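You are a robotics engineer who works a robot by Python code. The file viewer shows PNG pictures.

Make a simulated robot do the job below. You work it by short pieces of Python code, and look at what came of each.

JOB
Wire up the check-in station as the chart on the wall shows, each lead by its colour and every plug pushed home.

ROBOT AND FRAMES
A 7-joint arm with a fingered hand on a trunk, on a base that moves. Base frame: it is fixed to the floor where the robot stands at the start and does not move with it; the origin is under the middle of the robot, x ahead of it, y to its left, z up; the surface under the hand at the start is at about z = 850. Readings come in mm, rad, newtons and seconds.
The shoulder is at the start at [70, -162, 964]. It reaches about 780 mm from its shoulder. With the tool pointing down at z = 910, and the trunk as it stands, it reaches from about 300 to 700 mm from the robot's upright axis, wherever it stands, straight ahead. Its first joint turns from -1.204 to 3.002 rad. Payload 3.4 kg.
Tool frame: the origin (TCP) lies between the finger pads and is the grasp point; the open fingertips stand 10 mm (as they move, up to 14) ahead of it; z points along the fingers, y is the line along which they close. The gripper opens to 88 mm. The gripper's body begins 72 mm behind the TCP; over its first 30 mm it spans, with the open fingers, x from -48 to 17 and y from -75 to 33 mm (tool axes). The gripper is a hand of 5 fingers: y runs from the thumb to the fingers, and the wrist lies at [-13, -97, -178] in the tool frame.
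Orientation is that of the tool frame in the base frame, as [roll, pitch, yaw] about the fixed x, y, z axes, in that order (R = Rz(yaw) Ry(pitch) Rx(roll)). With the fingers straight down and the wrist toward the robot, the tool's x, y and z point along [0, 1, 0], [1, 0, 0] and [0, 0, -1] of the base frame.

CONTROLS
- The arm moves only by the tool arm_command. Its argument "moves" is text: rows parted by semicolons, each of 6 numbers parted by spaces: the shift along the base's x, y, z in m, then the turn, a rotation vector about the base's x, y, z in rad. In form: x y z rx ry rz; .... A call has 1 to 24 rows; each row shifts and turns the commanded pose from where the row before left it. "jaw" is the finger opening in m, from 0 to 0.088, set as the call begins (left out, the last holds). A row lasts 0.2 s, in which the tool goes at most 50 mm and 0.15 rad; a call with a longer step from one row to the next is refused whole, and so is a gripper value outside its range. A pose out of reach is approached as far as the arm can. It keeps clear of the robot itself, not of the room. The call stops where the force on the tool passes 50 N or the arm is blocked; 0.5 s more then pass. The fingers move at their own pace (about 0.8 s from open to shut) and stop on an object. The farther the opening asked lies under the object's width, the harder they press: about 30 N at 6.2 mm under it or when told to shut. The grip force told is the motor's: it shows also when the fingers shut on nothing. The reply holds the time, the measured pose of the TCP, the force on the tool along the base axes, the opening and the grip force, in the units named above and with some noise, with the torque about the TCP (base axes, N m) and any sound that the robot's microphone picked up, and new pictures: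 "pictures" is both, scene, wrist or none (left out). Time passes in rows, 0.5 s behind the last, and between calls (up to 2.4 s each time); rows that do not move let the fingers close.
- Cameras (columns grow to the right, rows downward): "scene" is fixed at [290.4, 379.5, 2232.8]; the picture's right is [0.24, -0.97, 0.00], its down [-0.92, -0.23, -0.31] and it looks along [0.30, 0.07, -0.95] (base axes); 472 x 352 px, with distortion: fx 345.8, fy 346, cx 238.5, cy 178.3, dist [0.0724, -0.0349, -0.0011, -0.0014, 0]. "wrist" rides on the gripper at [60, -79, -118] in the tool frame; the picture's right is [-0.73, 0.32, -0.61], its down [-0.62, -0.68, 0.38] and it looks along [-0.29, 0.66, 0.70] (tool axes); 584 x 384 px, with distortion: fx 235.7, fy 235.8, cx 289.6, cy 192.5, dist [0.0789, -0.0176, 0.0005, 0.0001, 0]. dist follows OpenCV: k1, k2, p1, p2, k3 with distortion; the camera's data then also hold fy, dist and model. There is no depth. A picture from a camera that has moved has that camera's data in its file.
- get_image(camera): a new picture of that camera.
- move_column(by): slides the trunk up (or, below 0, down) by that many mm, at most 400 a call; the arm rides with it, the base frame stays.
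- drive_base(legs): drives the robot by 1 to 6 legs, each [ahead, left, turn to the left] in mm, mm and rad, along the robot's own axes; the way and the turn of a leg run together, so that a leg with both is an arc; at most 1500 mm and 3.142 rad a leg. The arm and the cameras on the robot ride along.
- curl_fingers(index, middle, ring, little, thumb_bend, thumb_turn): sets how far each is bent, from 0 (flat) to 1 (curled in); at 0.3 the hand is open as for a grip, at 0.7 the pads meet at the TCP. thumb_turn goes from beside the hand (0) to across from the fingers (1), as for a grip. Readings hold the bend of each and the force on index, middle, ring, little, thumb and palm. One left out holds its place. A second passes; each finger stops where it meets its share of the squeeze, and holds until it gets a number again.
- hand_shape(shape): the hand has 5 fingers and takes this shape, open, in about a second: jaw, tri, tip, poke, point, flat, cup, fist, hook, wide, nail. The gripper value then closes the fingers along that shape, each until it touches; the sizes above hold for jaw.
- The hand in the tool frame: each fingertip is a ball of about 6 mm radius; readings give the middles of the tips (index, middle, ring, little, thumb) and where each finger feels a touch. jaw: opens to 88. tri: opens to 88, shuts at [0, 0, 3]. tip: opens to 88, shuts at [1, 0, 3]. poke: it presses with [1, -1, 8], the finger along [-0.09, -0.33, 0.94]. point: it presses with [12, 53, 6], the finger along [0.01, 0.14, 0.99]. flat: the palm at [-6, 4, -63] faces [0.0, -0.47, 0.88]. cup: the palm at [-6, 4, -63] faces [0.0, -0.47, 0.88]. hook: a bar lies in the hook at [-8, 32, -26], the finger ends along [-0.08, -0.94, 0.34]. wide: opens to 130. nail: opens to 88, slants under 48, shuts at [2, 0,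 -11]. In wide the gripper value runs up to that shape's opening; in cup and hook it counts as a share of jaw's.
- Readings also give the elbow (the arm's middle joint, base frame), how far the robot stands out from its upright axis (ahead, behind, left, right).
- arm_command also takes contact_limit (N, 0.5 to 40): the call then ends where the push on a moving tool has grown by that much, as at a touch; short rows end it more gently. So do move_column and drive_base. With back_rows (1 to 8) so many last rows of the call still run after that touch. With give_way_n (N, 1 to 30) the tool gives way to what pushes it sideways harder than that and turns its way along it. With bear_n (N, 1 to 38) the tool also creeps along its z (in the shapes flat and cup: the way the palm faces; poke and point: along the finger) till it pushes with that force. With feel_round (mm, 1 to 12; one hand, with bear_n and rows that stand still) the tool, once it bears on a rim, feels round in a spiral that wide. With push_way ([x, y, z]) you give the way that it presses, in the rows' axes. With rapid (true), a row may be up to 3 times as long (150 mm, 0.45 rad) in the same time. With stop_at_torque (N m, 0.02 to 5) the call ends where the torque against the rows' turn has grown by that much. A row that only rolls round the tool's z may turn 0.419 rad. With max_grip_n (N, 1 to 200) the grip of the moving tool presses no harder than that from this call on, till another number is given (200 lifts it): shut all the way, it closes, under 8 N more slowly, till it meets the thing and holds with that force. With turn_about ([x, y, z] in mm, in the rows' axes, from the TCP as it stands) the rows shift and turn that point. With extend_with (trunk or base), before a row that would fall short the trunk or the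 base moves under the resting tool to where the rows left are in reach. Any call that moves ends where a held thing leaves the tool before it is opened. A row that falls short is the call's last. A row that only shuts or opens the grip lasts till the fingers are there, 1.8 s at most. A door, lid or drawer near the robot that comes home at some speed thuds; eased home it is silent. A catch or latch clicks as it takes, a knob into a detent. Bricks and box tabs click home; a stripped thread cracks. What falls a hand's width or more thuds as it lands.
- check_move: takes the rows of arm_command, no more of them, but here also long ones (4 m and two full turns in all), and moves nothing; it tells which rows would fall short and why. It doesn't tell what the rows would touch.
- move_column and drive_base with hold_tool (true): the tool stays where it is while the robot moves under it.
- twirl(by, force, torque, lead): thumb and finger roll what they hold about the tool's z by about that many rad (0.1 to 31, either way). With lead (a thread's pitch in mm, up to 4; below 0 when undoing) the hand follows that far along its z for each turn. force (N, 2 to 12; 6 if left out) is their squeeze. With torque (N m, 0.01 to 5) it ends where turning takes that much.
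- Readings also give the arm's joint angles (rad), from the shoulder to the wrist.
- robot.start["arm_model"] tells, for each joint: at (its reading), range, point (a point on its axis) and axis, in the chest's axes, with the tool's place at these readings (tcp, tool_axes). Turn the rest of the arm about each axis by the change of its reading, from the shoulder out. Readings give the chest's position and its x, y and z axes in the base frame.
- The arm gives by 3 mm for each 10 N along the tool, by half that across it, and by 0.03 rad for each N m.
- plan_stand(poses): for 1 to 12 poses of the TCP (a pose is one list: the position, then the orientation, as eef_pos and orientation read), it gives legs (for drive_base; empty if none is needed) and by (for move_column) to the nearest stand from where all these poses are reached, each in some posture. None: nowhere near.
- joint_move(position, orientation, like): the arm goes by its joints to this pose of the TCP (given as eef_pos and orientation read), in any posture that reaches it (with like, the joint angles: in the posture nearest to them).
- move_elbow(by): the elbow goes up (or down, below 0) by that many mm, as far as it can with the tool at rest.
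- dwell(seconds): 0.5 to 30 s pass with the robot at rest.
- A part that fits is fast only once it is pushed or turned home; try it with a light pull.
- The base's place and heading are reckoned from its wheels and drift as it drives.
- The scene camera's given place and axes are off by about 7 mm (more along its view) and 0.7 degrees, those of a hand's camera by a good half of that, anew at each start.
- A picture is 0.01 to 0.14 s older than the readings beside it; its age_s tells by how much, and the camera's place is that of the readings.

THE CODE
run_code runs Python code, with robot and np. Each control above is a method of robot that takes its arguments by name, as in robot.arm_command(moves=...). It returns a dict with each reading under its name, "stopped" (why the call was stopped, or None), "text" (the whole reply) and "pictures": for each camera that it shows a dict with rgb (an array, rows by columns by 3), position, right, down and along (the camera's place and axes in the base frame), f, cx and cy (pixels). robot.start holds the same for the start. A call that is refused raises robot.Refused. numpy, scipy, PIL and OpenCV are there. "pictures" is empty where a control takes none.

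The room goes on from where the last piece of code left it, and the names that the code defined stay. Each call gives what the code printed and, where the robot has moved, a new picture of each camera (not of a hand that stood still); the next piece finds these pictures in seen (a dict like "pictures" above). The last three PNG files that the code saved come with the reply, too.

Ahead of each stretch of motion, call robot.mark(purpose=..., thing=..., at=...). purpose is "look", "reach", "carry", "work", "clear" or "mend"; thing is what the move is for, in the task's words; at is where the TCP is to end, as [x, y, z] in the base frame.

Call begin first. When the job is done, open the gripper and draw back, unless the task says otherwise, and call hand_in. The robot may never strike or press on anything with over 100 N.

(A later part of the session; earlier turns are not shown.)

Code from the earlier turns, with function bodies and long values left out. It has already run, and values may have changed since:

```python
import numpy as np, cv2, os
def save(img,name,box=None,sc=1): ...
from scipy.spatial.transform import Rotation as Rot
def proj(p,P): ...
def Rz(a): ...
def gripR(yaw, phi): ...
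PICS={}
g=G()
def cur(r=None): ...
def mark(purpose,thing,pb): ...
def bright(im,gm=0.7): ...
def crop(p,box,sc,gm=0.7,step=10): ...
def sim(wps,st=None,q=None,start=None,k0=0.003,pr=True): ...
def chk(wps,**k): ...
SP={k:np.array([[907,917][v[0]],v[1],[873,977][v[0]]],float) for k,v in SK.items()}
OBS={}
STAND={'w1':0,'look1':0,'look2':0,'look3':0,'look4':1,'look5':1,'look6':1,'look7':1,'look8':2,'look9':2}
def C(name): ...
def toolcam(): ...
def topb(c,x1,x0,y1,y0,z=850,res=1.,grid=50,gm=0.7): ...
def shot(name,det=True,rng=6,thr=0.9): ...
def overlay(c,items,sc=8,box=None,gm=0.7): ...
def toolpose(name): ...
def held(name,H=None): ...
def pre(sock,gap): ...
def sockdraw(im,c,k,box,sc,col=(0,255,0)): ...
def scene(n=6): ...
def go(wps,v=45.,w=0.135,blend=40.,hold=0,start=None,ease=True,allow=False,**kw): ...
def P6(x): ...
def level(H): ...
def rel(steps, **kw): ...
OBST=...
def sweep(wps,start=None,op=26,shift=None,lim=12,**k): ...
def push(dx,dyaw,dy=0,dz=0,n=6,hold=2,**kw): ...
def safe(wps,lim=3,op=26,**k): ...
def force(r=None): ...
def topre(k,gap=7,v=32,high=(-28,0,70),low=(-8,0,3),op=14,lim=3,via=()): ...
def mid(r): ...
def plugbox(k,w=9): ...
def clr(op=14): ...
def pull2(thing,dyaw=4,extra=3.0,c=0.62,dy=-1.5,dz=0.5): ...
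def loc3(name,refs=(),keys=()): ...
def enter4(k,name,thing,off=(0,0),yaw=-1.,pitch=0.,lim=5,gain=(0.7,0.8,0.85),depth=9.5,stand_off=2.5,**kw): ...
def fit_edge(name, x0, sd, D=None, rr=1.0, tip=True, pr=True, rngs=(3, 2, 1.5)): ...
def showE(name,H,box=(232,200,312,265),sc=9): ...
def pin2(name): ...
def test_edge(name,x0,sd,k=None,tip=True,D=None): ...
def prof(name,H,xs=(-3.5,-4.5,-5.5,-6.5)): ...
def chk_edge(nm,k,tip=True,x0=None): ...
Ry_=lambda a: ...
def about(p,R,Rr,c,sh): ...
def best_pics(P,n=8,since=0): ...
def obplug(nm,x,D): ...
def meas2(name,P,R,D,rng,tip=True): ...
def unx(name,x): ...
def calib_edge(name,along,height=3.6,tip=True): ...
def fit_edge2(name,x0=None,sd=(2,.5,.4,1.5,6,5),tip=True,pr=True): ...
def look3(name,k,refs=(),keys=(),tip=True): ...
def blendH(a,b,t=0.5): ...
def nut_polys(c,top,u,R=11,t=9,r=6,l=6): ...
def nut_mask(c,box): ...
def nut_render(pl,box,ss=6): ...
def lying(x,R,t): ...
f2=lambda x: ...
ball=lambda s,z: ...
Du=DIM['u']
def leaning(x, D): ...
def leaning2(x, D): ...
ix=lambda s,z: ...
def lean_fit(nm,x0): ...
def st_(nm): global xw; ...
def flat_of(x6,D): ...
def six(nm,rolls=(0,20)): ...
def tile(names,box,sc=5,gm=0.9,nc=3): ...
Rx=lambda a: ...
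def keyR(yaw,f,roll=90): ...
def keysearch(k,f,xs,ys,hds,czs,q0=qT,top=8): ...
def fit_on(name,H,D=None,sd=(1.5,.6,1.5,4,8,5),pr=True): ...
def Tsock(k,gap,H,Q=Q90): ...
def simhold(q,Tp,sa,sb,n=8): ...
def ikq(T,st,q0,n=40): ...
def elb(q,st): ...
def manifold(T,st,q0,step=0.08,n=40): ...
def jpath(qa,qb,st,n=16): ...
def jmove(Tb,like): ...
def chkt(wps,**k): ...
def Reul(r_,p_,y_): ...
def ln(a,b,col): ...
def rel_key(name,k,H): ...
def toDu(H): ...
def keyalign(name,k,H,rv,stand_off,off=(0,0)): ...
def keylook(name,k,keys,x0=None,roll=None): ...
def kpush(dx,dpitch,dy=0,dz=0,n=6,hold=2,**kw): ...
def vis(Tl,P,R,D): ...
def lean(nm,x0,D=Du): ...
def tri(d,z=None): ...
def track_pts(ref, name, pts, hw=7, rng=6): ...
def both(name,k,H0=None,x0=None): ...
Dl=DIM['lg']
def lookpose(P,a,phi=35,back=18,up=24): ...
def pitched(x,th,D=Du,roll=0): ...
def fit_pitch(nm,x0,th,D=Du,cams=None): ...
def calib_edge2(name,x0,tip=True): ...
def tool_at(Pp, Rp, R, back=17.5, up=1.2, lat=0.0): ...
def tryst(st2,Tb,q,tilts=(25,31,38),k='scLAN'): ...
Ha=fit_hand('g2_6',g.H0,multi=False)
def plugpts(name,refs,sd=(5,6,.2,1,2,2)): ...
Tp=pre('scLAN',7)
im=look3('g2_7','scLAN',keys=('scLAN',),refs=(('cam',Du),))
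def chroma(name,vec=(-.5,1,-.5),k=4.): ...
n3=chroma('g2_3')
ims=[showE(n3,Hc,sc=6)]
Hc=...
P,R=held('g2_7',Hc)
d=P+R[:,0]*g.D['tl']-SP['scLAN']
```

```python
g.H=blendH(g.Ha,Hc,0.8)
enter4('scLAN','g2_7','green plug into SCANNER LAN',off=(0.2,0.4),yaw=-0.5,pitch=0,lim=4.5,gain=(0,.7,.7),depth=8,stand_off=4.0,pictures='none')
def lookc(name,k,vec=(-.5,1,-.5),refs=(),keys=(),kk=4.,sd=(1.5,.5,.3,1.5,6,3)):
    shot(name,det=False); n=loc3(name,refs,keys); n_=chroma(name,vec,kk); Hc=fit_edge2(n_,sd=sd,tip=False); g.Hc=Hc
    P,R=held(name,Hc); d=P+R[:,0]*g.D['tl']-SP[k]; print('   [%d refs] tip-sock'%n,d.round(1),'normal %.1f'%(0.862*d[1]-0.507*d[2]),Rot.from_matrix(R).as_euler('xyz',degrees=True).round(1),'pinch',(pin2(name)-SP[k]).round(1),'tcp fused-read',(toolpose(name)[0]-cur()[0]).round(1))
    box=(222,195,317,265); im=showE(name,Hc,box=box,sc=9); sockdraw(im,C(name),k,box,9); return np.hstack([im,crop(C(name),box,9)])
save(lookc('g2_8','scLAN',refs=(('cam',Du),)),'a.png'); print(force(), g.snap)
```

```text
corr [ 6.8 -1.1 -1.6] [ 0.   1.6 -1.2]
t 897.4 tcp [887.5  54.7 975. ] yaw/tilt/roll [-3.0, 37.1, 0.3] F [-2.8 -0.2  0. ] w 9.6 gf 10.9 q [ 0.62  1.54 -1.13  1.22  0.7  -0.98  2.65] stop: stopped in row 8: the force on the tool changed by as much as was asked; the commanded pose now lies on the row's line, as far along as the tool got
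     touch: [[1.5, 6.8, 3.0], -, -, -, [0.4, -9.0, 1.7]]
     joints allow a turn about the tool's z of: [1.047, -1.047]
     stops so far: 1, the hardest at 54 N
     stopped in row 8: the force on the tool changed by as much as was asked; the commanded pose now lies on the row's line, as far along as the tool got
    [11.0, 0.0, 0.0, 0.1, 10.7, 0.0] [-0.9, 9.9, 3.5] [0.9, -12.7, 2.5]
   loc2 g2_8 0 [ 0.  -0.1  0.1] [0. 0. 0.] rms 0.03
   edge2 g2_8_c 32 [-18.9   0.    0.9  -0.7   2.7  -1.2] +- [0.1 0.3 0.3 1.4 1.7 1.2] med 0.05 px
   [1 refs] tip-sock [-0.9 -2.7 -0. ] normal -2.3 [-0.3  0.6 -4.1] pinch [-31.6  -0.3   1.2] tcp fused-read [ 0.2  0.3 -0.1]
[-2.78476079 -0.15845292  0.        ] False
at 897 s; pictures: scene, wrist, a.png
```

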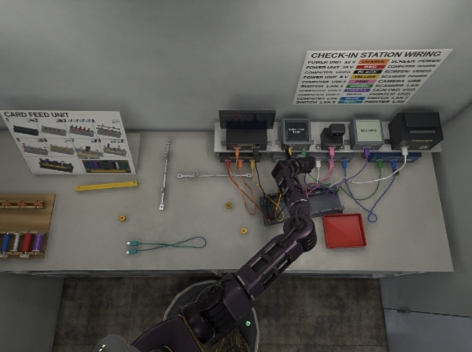

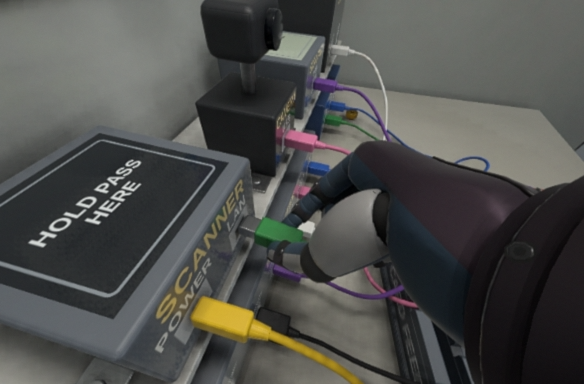

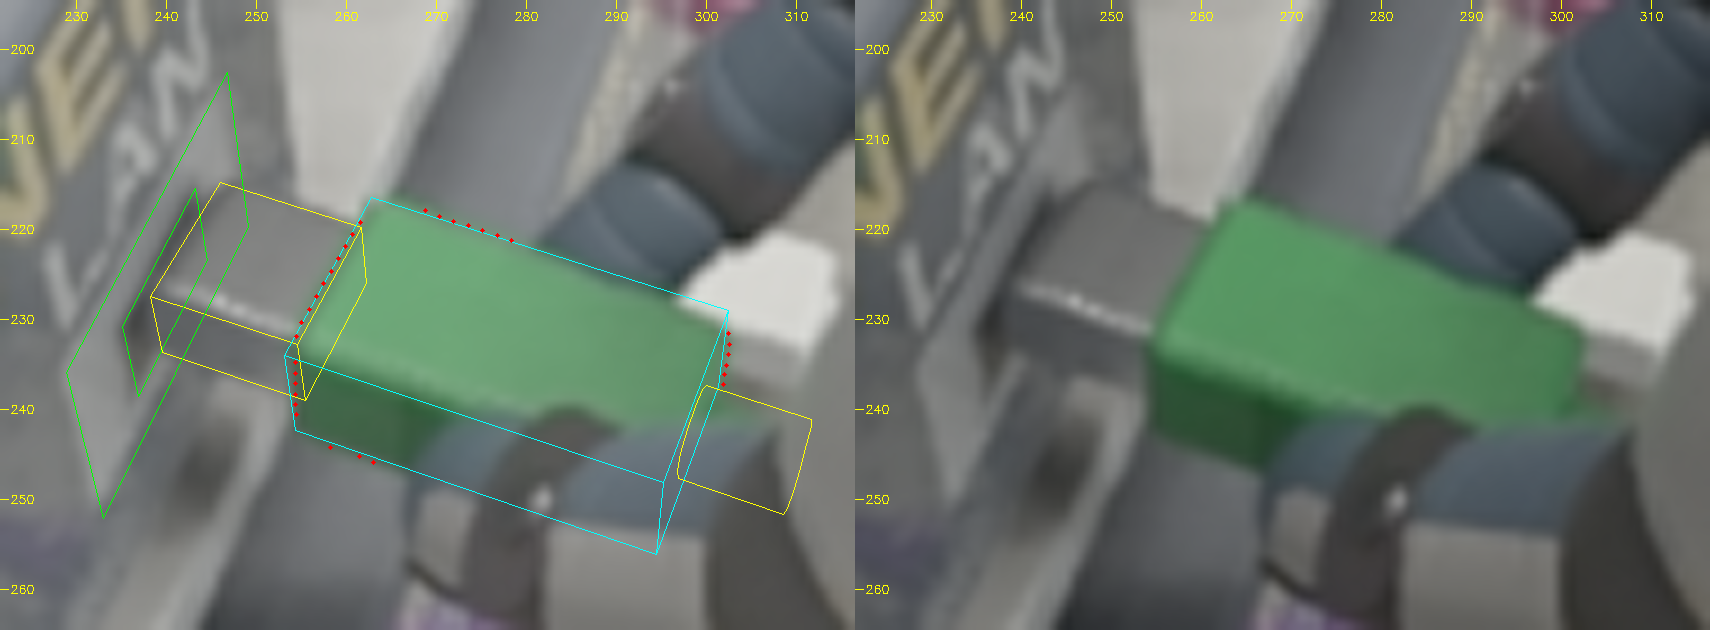

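```python
mark('mend','green plug into SCANNER LAN: met the rim, line up anew',cur()[0]+[-3,1,0])
rel([(-2,0.3,0),(-1.8,0.7,0)],pictures='none')
save(lookc('g2_9','scLAN',refs=(('cam',Du),)),'a.png')
```

```text
t 898.2 tcp [885.6  56.4 972.2] yaw/tilt/roll [-2.7, 37.2, 0.3] F [-0.9  0.3 -0.4] w 9.7 gf 11.2 q [ 0.62  1.55 -1.14  1.24  0.7  -0.99  2.67] stop: None
     touch: [[0.7, 7.9, 3.5], -, -, -, [0.7, -8.6, 1.7]]
     joints allow a turn about the tool's z of: [1.047, -1.047]
     stops so far: 1, the hardest at 54 N
    [10.8, 0.0, 0.1, 0.0, 10.8, 0.0] [-0.9, 9.9, 3.5] [1.6, -12.8, 2.1]
   loc2 g2_9 0 [-0.1 -0.2  0.2] [ 0.01 -0.    0.01] rms 0.10
   edge2 g2_9_c 34 [-18.7  -0.7   1.   -0.8   1.1   0.6] +- [0.1 0.2 0.3 1.4 1.6 1. ] med 0.03 px
   [1 refs] tip-sock [-3.2  0.3 -0. ] normal 0.3 [-0.5 -1.1 -2.1] pinch [-33.8   1.3   0.4] tcp fused-read [-0.4  0.2  1.6]
at 898 s; pictures: scene, wrist, a.png
```

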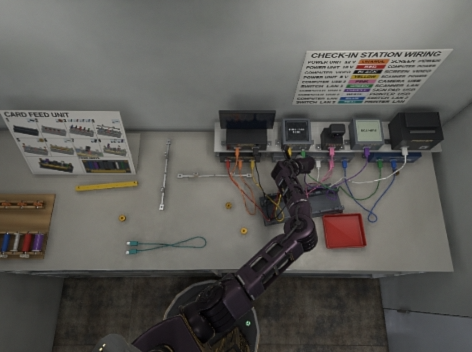

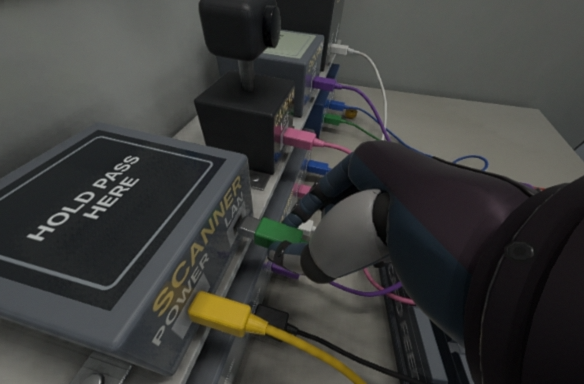

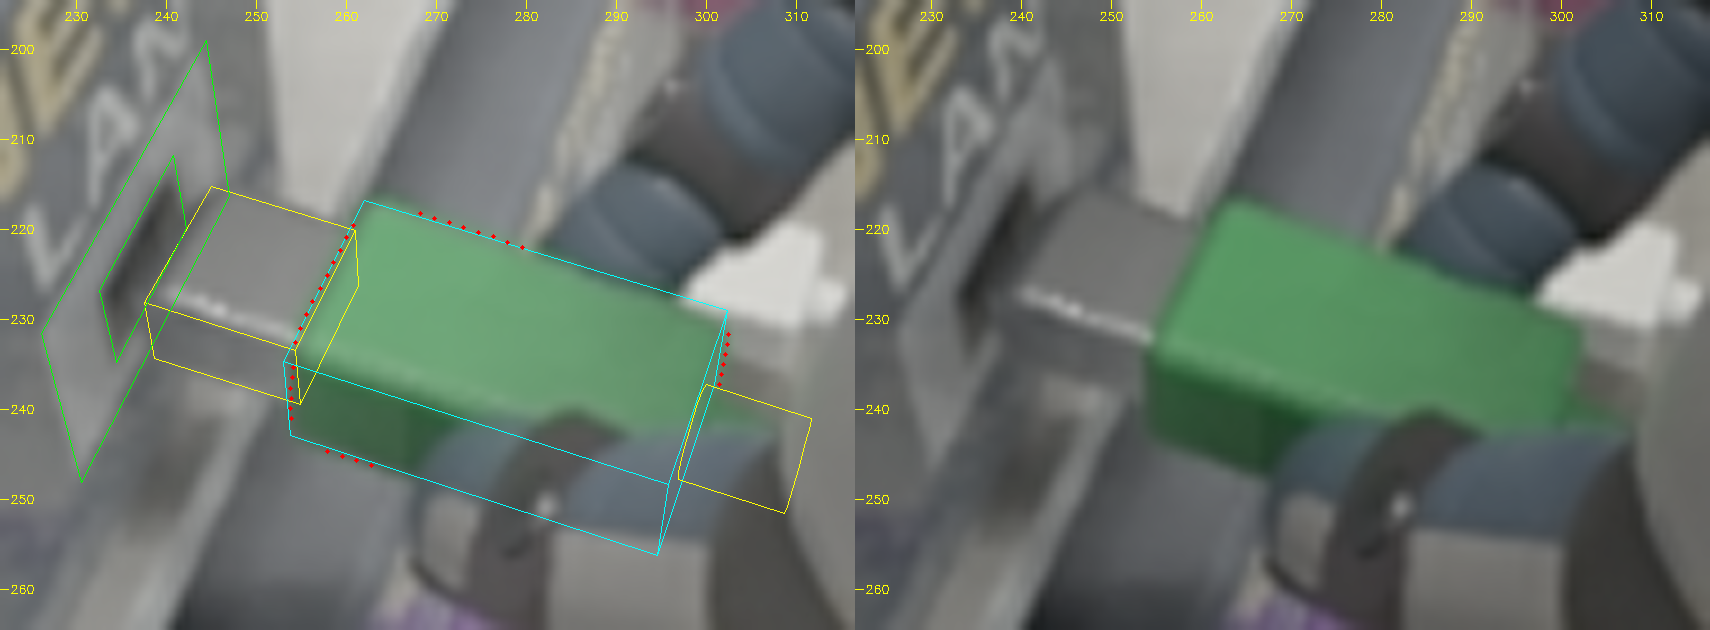

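```python
mark('work','green plug into SCANNER LAN',cur()[0]+[15,0,0])
r=rel([(0.8,0.7,-0.2)]+[(1.6,0,0)]*7,contact_limit=4.5,pictures='none')
save(lookc('g2_10','scLAN',refs=(('cam',Du),)),'a.png')
```

```text
t 900.3 tcp [893.1  55.9 973.7] yaw/tilt/roll [-2.8, 37.1, 0.4] F [-2.8 -1.2 -0.1] w 8.8 gf 10.8 q [ 0.63  1.52 -1.12  1.19  0.7  -0.99  2.62] stop: stopped in row 8: the force on the tool changed by as much as was asked; the commanded pose now lies on the row's line, as far along as the tool got
     touch: [[0.3, 7.4, 4.9], -, -, -, [-1.3, -8.9, 1.8]]
     joints allow a turn about the tool's z of: [1.047, -1.047]
     stops so far: 1, the hardest at 54 N
     stopped in row 8: the force on the tool changed by as much as was asked; the commanded pose now lies on the row's line, as far along as the tool got
    [11.7, 0.0, 0.0, 0.0, 10.4, 0.1] [-0.9, 9.9, 3.5] [-1.1, -13.0, 1.9]
   loc2 g2_10 0 [ 0.4 -0.3  0.5] [ 0.02  0.01 -0.01] rms 0.24
   edge2 g2_10_c 37 [-18.9   0.    0.9  -1.2   2.2   2.9] +- [0.1 0.2 0.3 1.4 1.5 0.9] med 0.04 px
   [1 refs] tip-sock [ 3.5  0.5 -0.8] normal 0.8 [-1.   0.1  0.1] pinch [-27.3   0.9   0.1] tcp fused-read [-0.1  0.1  0.6]
at 900 s; pictures: scene, wrist, a.png
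```

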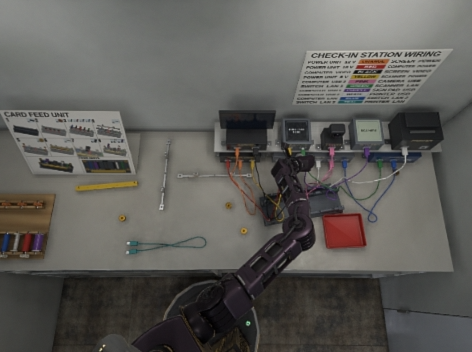

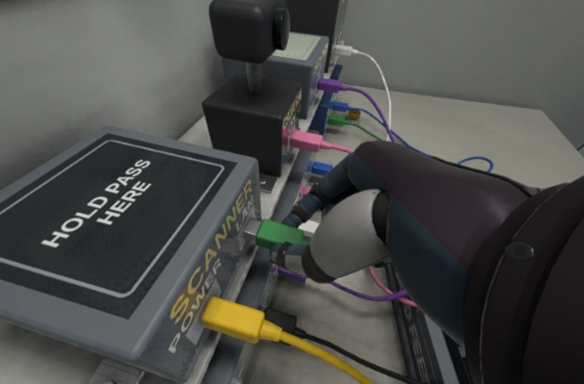

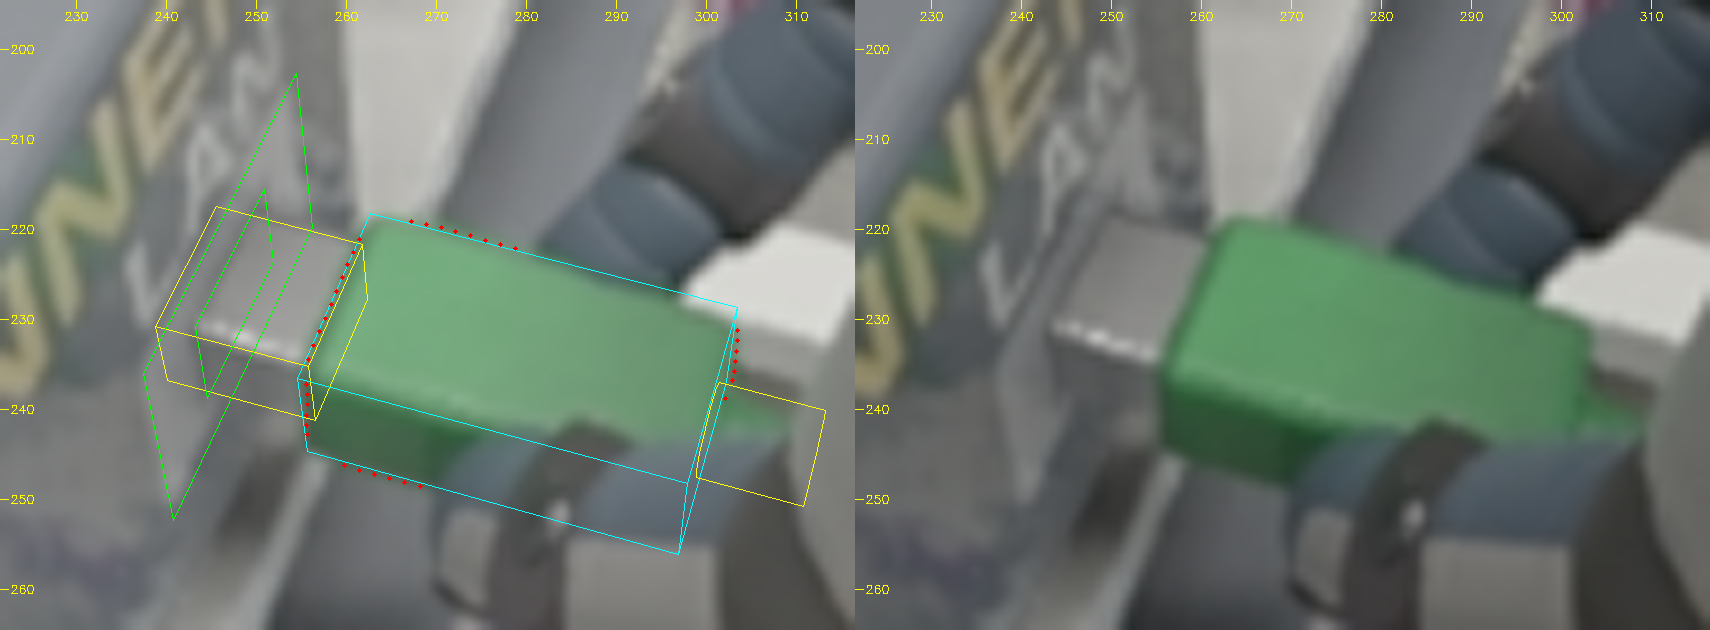

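```python
mark('work','green plug: push home in SCANNER LAN',cur()[0]+[9,0,0])
r=push(13,-2.0,dy=0.2,dz=0.2,n=8,hold=2,contact_limit=14,max_grip_n=13.5,jaw=0.0,pictures='none')
print('snap' in r['text'])
save(lookc('g2_11','scLAN',refs=(('cam',Du),)),'a.png'); print(force())
```

```text
t 902.5 tcp [899.4  53.8 977.5] yaw/tilt/roll [-5.1, 37.0, -0.1] F [-13.6  -0.5   2.5] w 8.5 gf 13.5 q [ 0.67  1.46 -1.09  1.1   0.69 -1.03  2.57] stop: None
     mean force: [-13.32, -2.64, 1.51]
     touch: [[0.2, 7.9, 3.8], -, -, -, [-2.0, -8.5, 1.6]]
     joints allow a turn about the tool's z of: [0.698, -1.222]
     stops so far: 1, the hardest at 54 N
    [14.3, 0.0, 0.2, 0.0, 15.0, 0.0] [0.1, 10.6, 3.8] [-3.4, -12.1, 1.1] M [0.012 0.059 0.01 ]
   pinch [899.6  54.5 974.5] line 5.9
False
   loc2 g2_11 0 [ 0.6  0.2 -0.2] [-0.01  0.01 -0.02] rms 0.20
   edge2 g2_11_c 27 [-16.8  -0.5   1.   -1.3   2.6   8.8] +- [0.1 0.3 0.3 1.5 1.9 1.2] med 0.06 px
   [1 refs] tip-sock [7.7 0.8 0.7] normal 0.3 [-1.6  0.6  3.7] pinch [-20.9  -1.3   2.1] tcp fused-read [ 0.6  0.8 -1.1]
[-13.57909225   0.01592709   1.51      ]
at 903 s; pictures: scene, wrist, a.png
```

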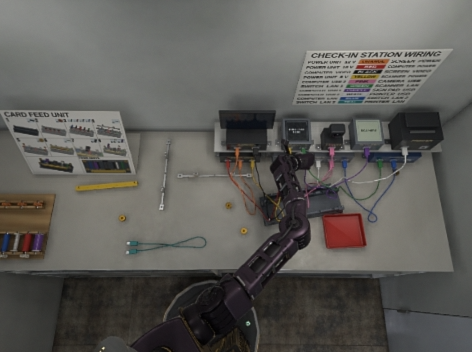

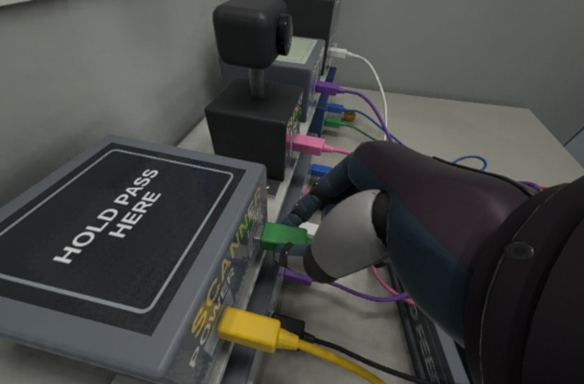

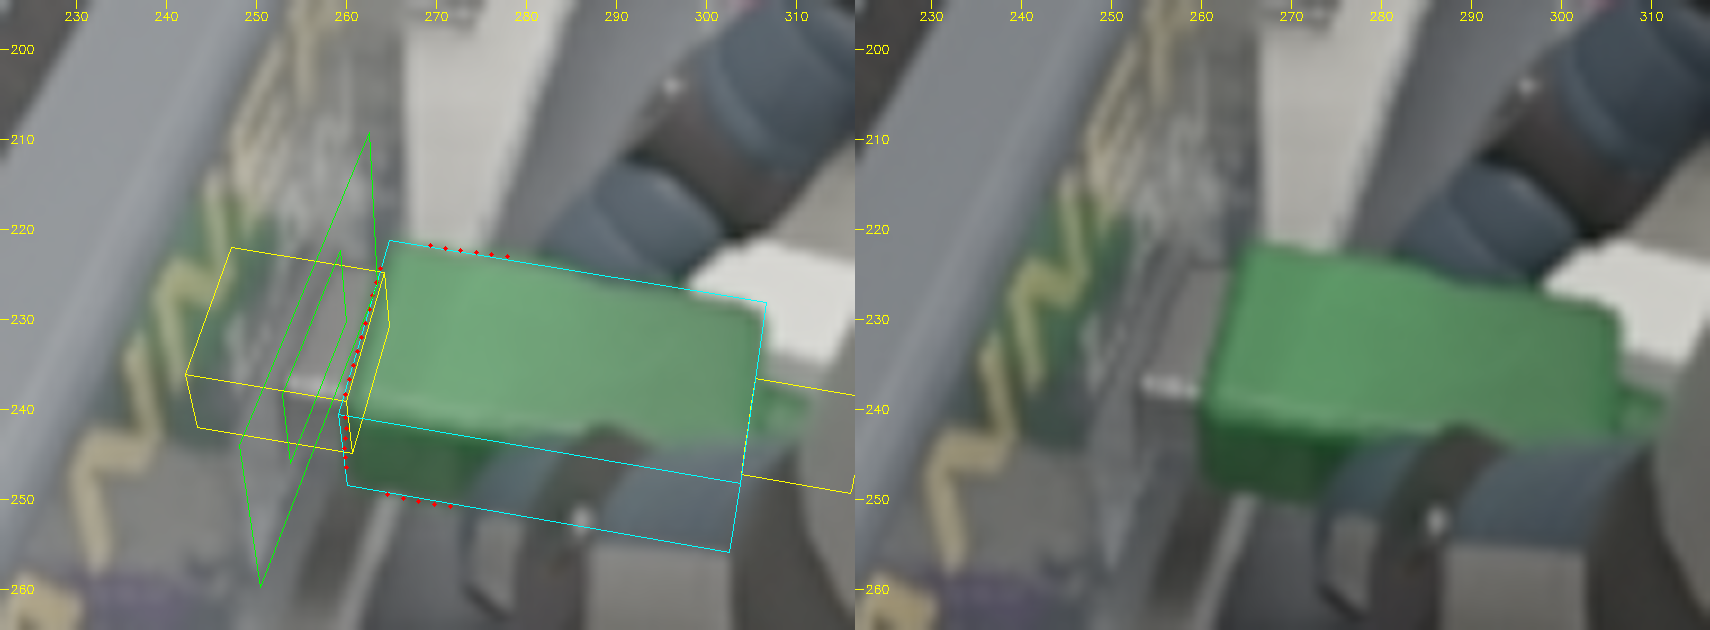

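```python
r=push(4.0,-1.5,dy=2.3,dz=-1.2,n=4,hold=2,contact_limit=7,max_grip_n=15,jaw=0.0,pictures='none')
print('snap' in r['text'])
save(lookc('g2_12','scLAN',refs=(('cam',Du),),sd=(3,.5,.3,1.5,6,3)),'a.png'); print(force())
```

```text
t 904.0 tcp [903.5  56.2 976.2] yaw/tilt/roll [-6.6, 37.1, -0.3] F [-14.5  -0.8   1.9] w 8.7 gf 15.2 q [ 0.69  1.42 -1.08  1.06  0.68 -1.06  2.56] stop: None
     mean force: [-13.73, -4.05, 2.48]
     touch: [[-0.3, 7.9, 2.5], -, -, -, [-1.9, -7.4, 2.7]]
     joints allow a turn about the tool's z of: [0.698, -1.396]
     heard: snap
     stops so far: 1, the hardest at 54 N
    [16.4, 0.1, 0.0, 0.0, 14.9, 0.1] [0.1, 10.6, 3.8] [-2.1, -11.2, 1.1] M [-0.     0.051 -0.01 ]
   pinch [904.2  56.4 973.6] line 2.3
True
   loc2 g2_12 0 [-0.  -0.1  0.1] [0.01 0.   0.  ] rms 0.06
   edge2 g2_12_c 28 [-16.4  -0.6   1.1  -1.1   3.    7.1] +- [0.1 0.3 0.3 1.4 1.9 1.1] med 0.09 px
   [1 refs] tip-sock [11.6  1.   0.7] normal 0.5 [-1.6  1.   0.5] pinch [-16.6   0.4   2.3] tcp fused-read [0.3 0.6 0.1]
[-14.25692449  -1.28666396   2.48      ]
at 904 s; pictures: scene, wrist, a.png
```

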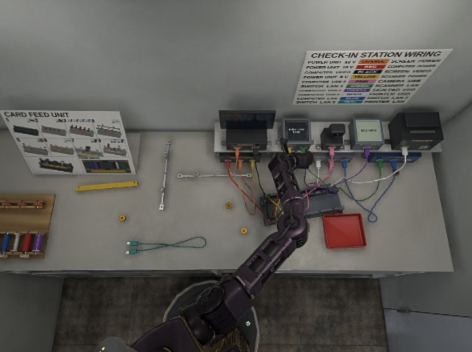

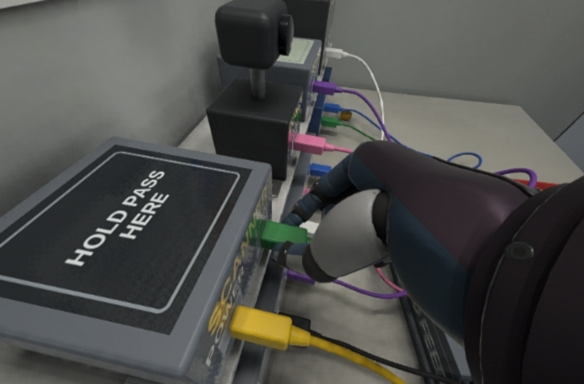

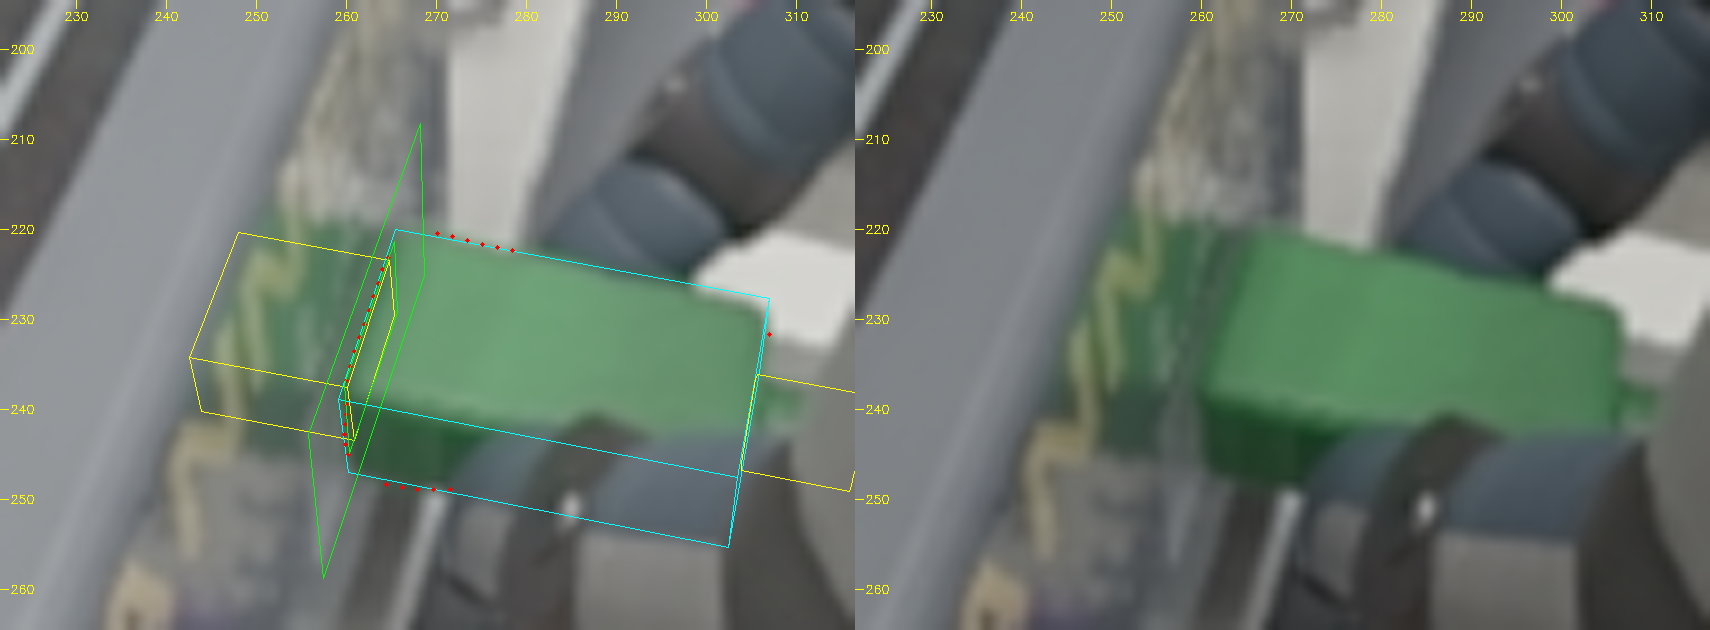

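```python
pull2('green plug in SCANNER LAN',dyaw=4,extra=2.5,dy=-2.2,dz=0.8)
save(lookc('g2_13','scLAN',refs=(('cam',Du),),sd=(3,.5,.3,1.5,6,3)),'a.png'); print(force())
```

```text
t 905.6 tcp [899.6  57.9 974.4] yaw/tilt/roll [-2.4, 37.4, -0.0] F [0.9 0.1 2.2] w 9.2 gf 14.7 q [ 0.63  1.5  -1.1   1.16  0.69 -0.98  2.6 ] stop: None
     mean force: [1.14, -1.1, 2.4]
     touch: [[1.0, 7.1, 3.2], -, -, -, [3.4, -9.0, 2.5]]
     joints allow a turn about the tool's z of: [0.873, -1.047]
     stops so far: 1, the hardest at 54 N
    [15.0, 0.0, 0.0, 0.0, 14.6, 0.1] [0.9, 9.8, 2.9] [2.7, -11.7, 3.6] M [-0.027  0.016  0.03 ]
   pinch [903.   58.8 972.9] line -7.3
   PULL [ 0.9 -1.3  2.4] pinch moved -1.2
   loc2 g2_13 0 [ 0.4 -0.2  0.3] [ 0.01  0.01 -0.01] rms 0.18
   edge2 g2_13_c 31 [-17.4  -0.3   1.   -0.6   3.3   0.6] +- [0.1 0.3 0.3 1.5 1.8 1.1] med 0.05 px
   [1 refs] tip-sock [11.3  1.2  0.3] normal 0.9 [-0.6  0.9 -1.7] pinch [-18.    1.7   1.7] tcp fused-read [ 0.1 -0.4  0.2]
[ 0.90286356 -1.30170557  2.4       ]
at 906 s; pictures: scene, wrist, a.png
```

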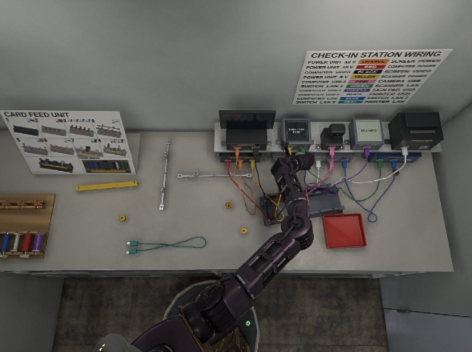

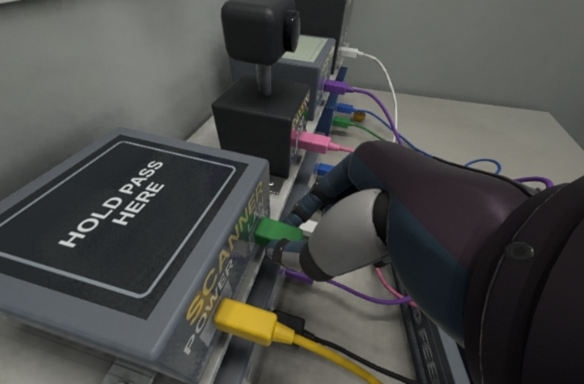

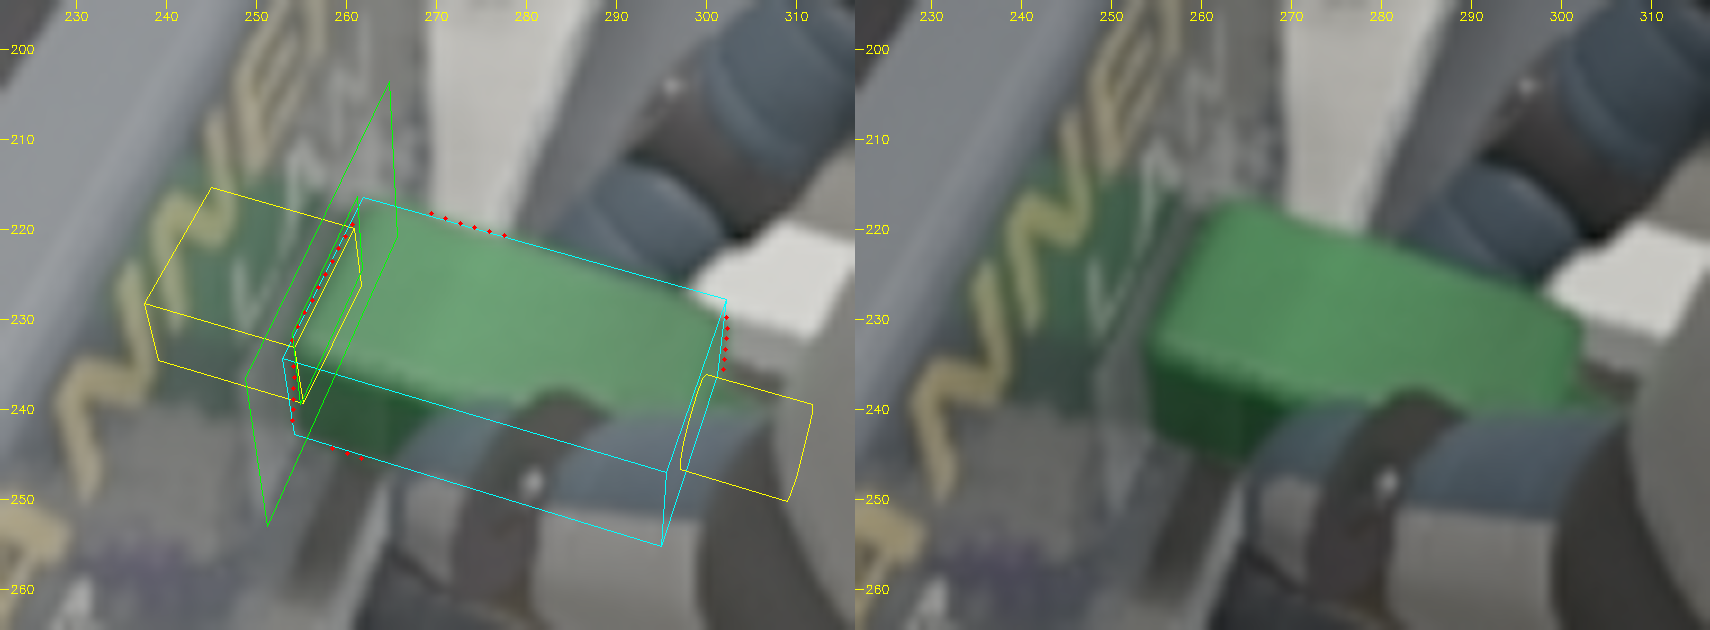

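```python
r=rel([(-2,-1,0.8),(0,0,0),(0,0,0)],pictures='none'); print(force())
im=lookc('g2_14','scLAN',refs=(('cam',Du),),sd=(3,.5,.3,1.5,6,3)); P,R=held('g2_14',g.Hc); dep=(P+R[:,0]*g.D['tl']-SP['scLAN'])[0]
save(im,'a.png')
if dep>10.3 and force()[0]>2:
    p1,R1=cur(); W=[(p1+[-10,0,18],R1),(p1+[-75,0,85],R1)]; safe(W,op=26)
    mark('clear','green plug in SCANNER LAN',W[-1][0])
    rel([(1.5,0,0.3),(0,0,0)],jaw=0.026,pictures='none')
    go(W,v=30,blend=10,pictures='none'); plugbox('scLAN')
    shot('g2_15',det=False); sc=scene(8); PICS_sc=sc
    save(topb(sc,950,540,330,-330,res=0.55,z=900),'b.png')
```

```text
t 906.3 tcp [898.9  55.1 974.5] yaw/tilt/roll [-2.6, 37.4, 0.1] F [3.8 0.4 1. ] w 9.1 gf 14.9 q [ 0.63  1.5  -1.1   1.17  0.69 -0.98  2.61] stop: None
     mean force: [3.8, 1.08, 1.15]
     touch: [[1.5, 7.6, 3.0], -, -, -, [3.4, -9.4, 3.0]]
     joints allow a turn about the tool's z of: [0.873, -1.047]
     stops so far: 1, the hardest at 54 N
    [13.9, 0.1, 0.0, 0.0, 14.5, 0.0] [2.4, 10.4, 3.9] [3.9, -13.4, 2.5]
[3.9378356  0.31599179 1.15      ]
   loc2 g2_14 0 [ 0.4 -0.   0.2] [ 0.01  0.01 -0.01] rms 0.14
   edge2 g2_14_c 32 [-17.4  -0.1   1.2  -0.8   6.6   0.6] +- [0.2 0.3 0.3 1.4 1.9 1.2] med 0.11 px
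   [1 refs] tip-sock [11.3 -0.1 -1.3] normal 0.6 [-0.7  4.2 -1.8] pinch [-17.8   1.    2. ] tcp fused-read [-0.1  1.2 -0.5]
   clearance: all over 12
t 907.2 tcp [898.4  55.7 975. ] yaw/tilt/roll [-2.7, 37.4, 0.1] F [ 0.6  0.5 -0.2] w 28.4 gf 0.1 q [ 0.63  1.5  -1.1   1.16  0.69 -0.98  2.61] stop: None
     joints allow a turn about the tool's z of: [0.873, -1.047]
     stops so far: 1, the hardest at 54 N
    [0.1, 0.0, 0.0, 0.1, 0.0, 0.0] [1.4, 18.5, 3.8] [1.9, -20.7, 1.5]
t 909.0 tcp [ 823.6   55.7 1058.2] yaw/tilt/roll [-2.7, 37.4, 0.1] F [-0.1 -0.4 -0.2] w 27.0 gf 0.0 q [ 0.61  1.9  -1.15  1.67  0.79 -1.07  2.76] stop: None
     joints allow a turn about the tool's z of: [1.92, -1.571]
     stops so far: 1, the hardest at 54 N
at 909 s; pictures: scene, wrist, a.png, b.png
```

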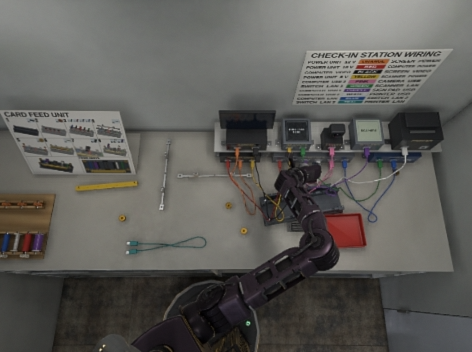

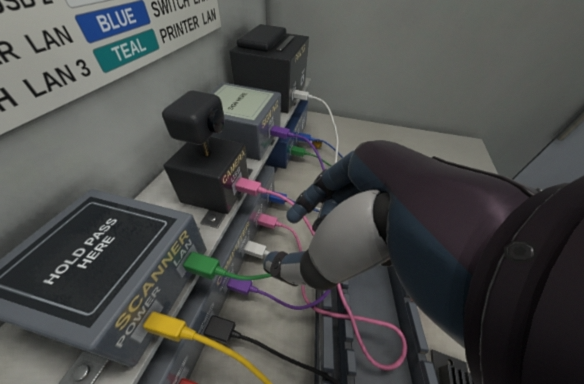

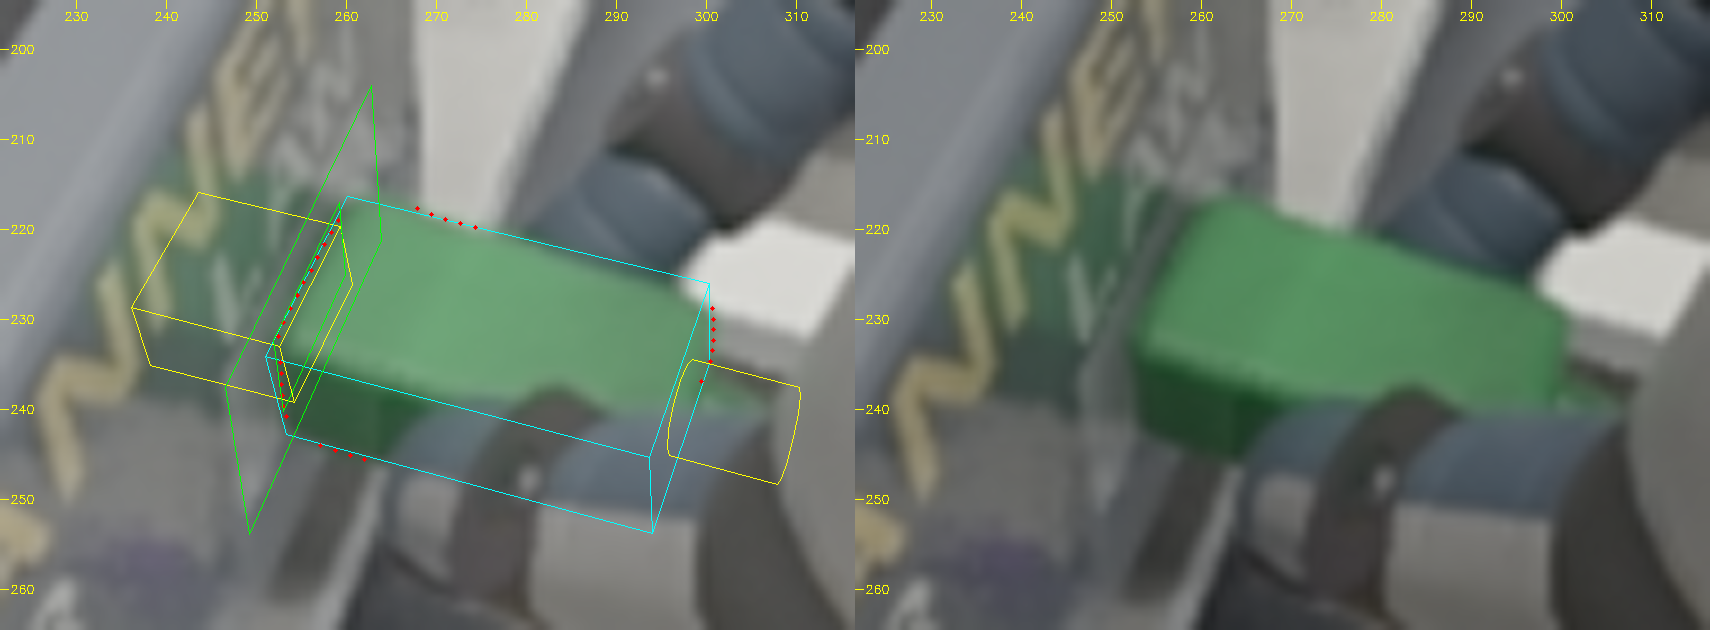

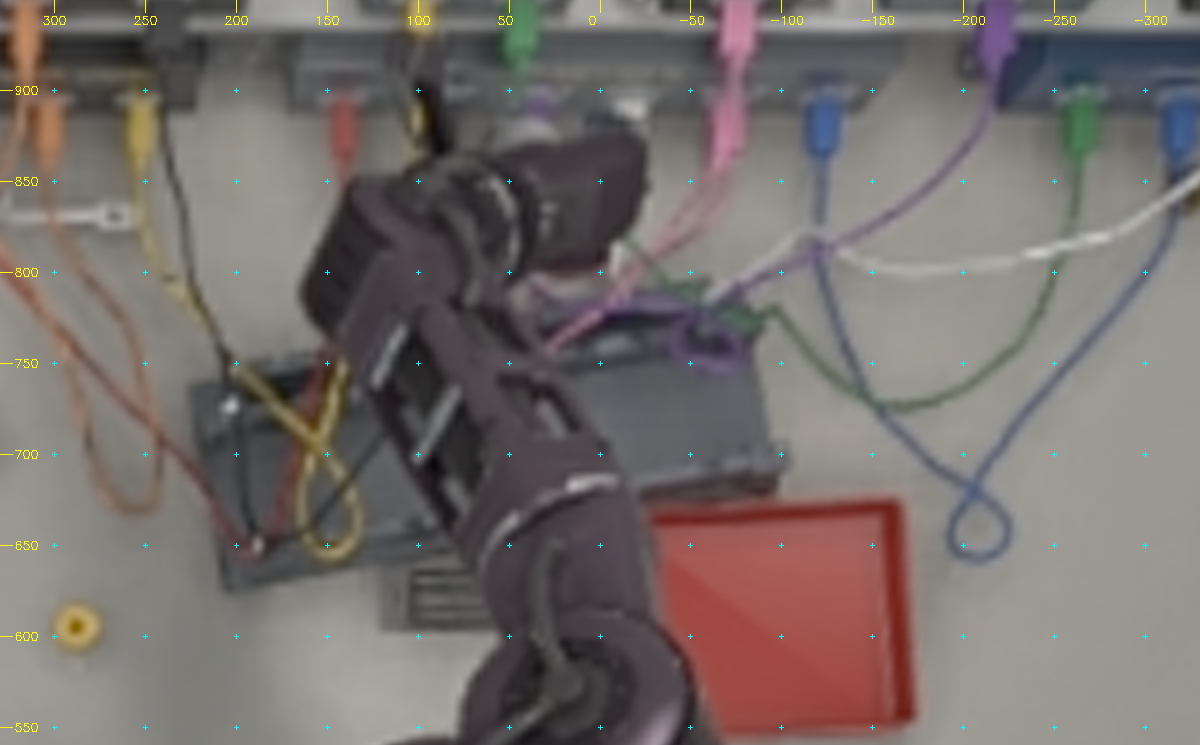

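```python
print([np.round(o,1).tolist() for o in OBST['heatsink'][:2]], g.r['shape'])
def floc(c_,a_,l): return np.array([c_[0],c_[1],0])+Rz(np.radians(a_))@np.array([l[0],l[1],0.])
Fa=floc((722,52),11,(-60,30))+[0,0,894]; Fb=floc((772,63),2,(-60+7,30))+[0,0,894]; print(Fa.round(),Fb.round())
Ra,Rb=gripR(11,25),gripR(2,25); back=Rz(np.radians(11))@np.array([-12,0,0.])
wp=[(np.array([700,65,1020.]),gripR(6,30)),(Fa+back*1.6+[0,0,45],Ra),(Fa+back,Ra)]
sim(wp+[(Fb,Rb)]); sweep(wp,op=66,lim=30); print(chk(wp+[(Fb,Rb)]))
```

```text
[[627.5, 70.0, 838.0], [22.5, 45.0, 38.0]] tip
[657.  70. 894.] [718.  91. 894.]
   [ 700.   65. 1020.] err 0.0 marg 0.10 [ 0.74  2.14 -1.55  2.06  0.58 -0.93  2.9 ] elbow [ 417.   89. 1354.] low 1314.0
   [639.  66. 939.] err 0.0 marg 0.04 [ 1.02  2.09 -2.01  2.09  0.28 -0.94  2.96] elbow [ 401.   72. 1308.] low 1308.0
   [646.  68. 894.] err 0.0 marg 0.01 [ 1.25  2.   -2.26  1.98  0.21 -0.96  2.99] elbow [ 415.   70. 1267.] low 1267.0
   [718.  91. 894.] err 0.0 marg 0.03 [ 1.43  1.79 -2.24  1.81  0.51 -1.11  2.91] elbow [ 472.   91. 1239.] low 1239.0
   clearance: {'heatsink': (9, 16, [646.0, 68.0, 894.0]), 'f_front': (12, 0, [646.0, 68.0, 894.0]), 'f_plate': (28, 16, [646.0, 68.0, 894.0])}
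every row is in reach
at 909 s; pictures: scene, wrist
```

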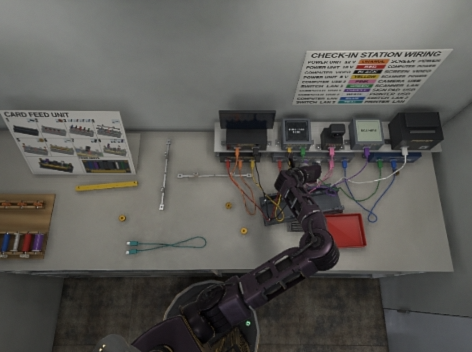

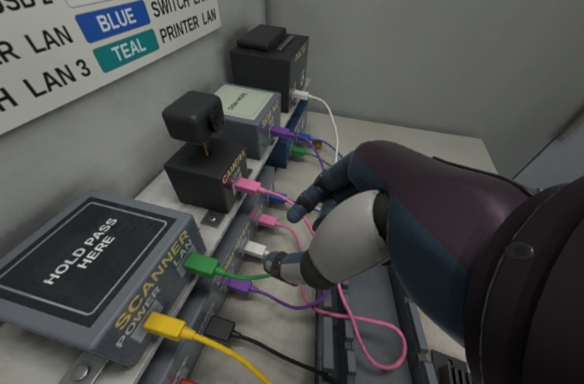

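```python
Fa=floc((722,52),11,(-59,30))+[0,0,896]; Fb=floc((772,63),2,(-59+7,30))+[0,0,896]
Ra,Rb=gripR(11,14),gripR(2,14)
wp=[(np.array([705,65,1020.]),gripR(6,22)),(Fa+back*1.5+[0,0,45],Ra),(Fa+back,Ra)]
q_,mm,ww=sim(wp+[(Fb,Rb)]); safe(wp,op=66); print(chk(wp+[(Fb,Rb)]))
if mm>0.08:
    mark('mend','card feed frame: slide it back to its place',Fb)
    go(wp,jaw=0.066,v=40,hold=1,pictures='none')
    shot('f_1',det=False); c=C('f_1'); im=bright(c['rgb'],0.6).astype(np.uint8).copy(); im=cv2.resize(im,None,fx=2.5,fy=2.5,interpolation=cv2.INTER_CUBIC)
    for lx,z_ in ((-52,902),(-40,902),(-52,880),(-57,860)):
        pts=np.array([floc((722,52),11,(lx,ly))+[0,0,z_] for ly in np.linspace(-160,130,30)]); uv=proj(c,pts)
        for u in uv: cv2.circle(im,tuple(np.round((u+.5)*2.5).astype(int).tolist()),2,(255,255,0),-1)
    save(im,'a.png'); print(g.r['fingertips'])
```

```text
[ 705.   65. 1020.] err 0.0 marg 0.26 [ 0.61  2.11 -1.4   1.99  0.81 -0.94  2.7 ] elbow [ 437.   99. 1363.] low 1314.0
   [641.  67. 941.] err 0.0 marg 0.18 [ 0.67  2.02 -1.7   2.05  0.56 -0.92  2.82] elbow [ 444.   91. 1334.] low 1334.0
   [647.  68. 896.] err 0.0 marg 0.10 [ 0.75  1.89 -1.84  1.94  0.49 -0.92  2.9 ] elbow [ 465.   91. 1297.] low 1297.0
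   [719.  91. 896.] err 0.0 marg 0.11 [ 0.86  1.72 -1.69  1.73  0.79 -1.1   2.72] elbow [ 502.  107. 1259.] low 1259.0
   clearance: {'heatsink': (10, 16, [647.0, 68.0, 896.0]), 'f_front': (12, 0, [647.0, 68.0, 896.0])}
every row is in reach
t 911.2 tcp [645.2  66.7 897.8] yaw/tilt/roll [11.2, 13.9, 0.3] F [ 1.   0.1 -0.9] w 66.4 gf 0.0 q [ 0.64  1.89 -1.76  1.97  0.48 -0.92  2.95] stop: None
     joints allow a turn about the tool's z of: [2.269, -1.222]
     stops so far: 1, the hardest at 54 N
[[-0.1, 39.3, 2.8], [-7.9, -2.9, -39.3], [-21.2, -6.5, -47.3], [-31.3, -6.4, -52.3], [0.3, -40.4, 3.1]]
at 911 s; pictures: scene, wrist, a.png
```

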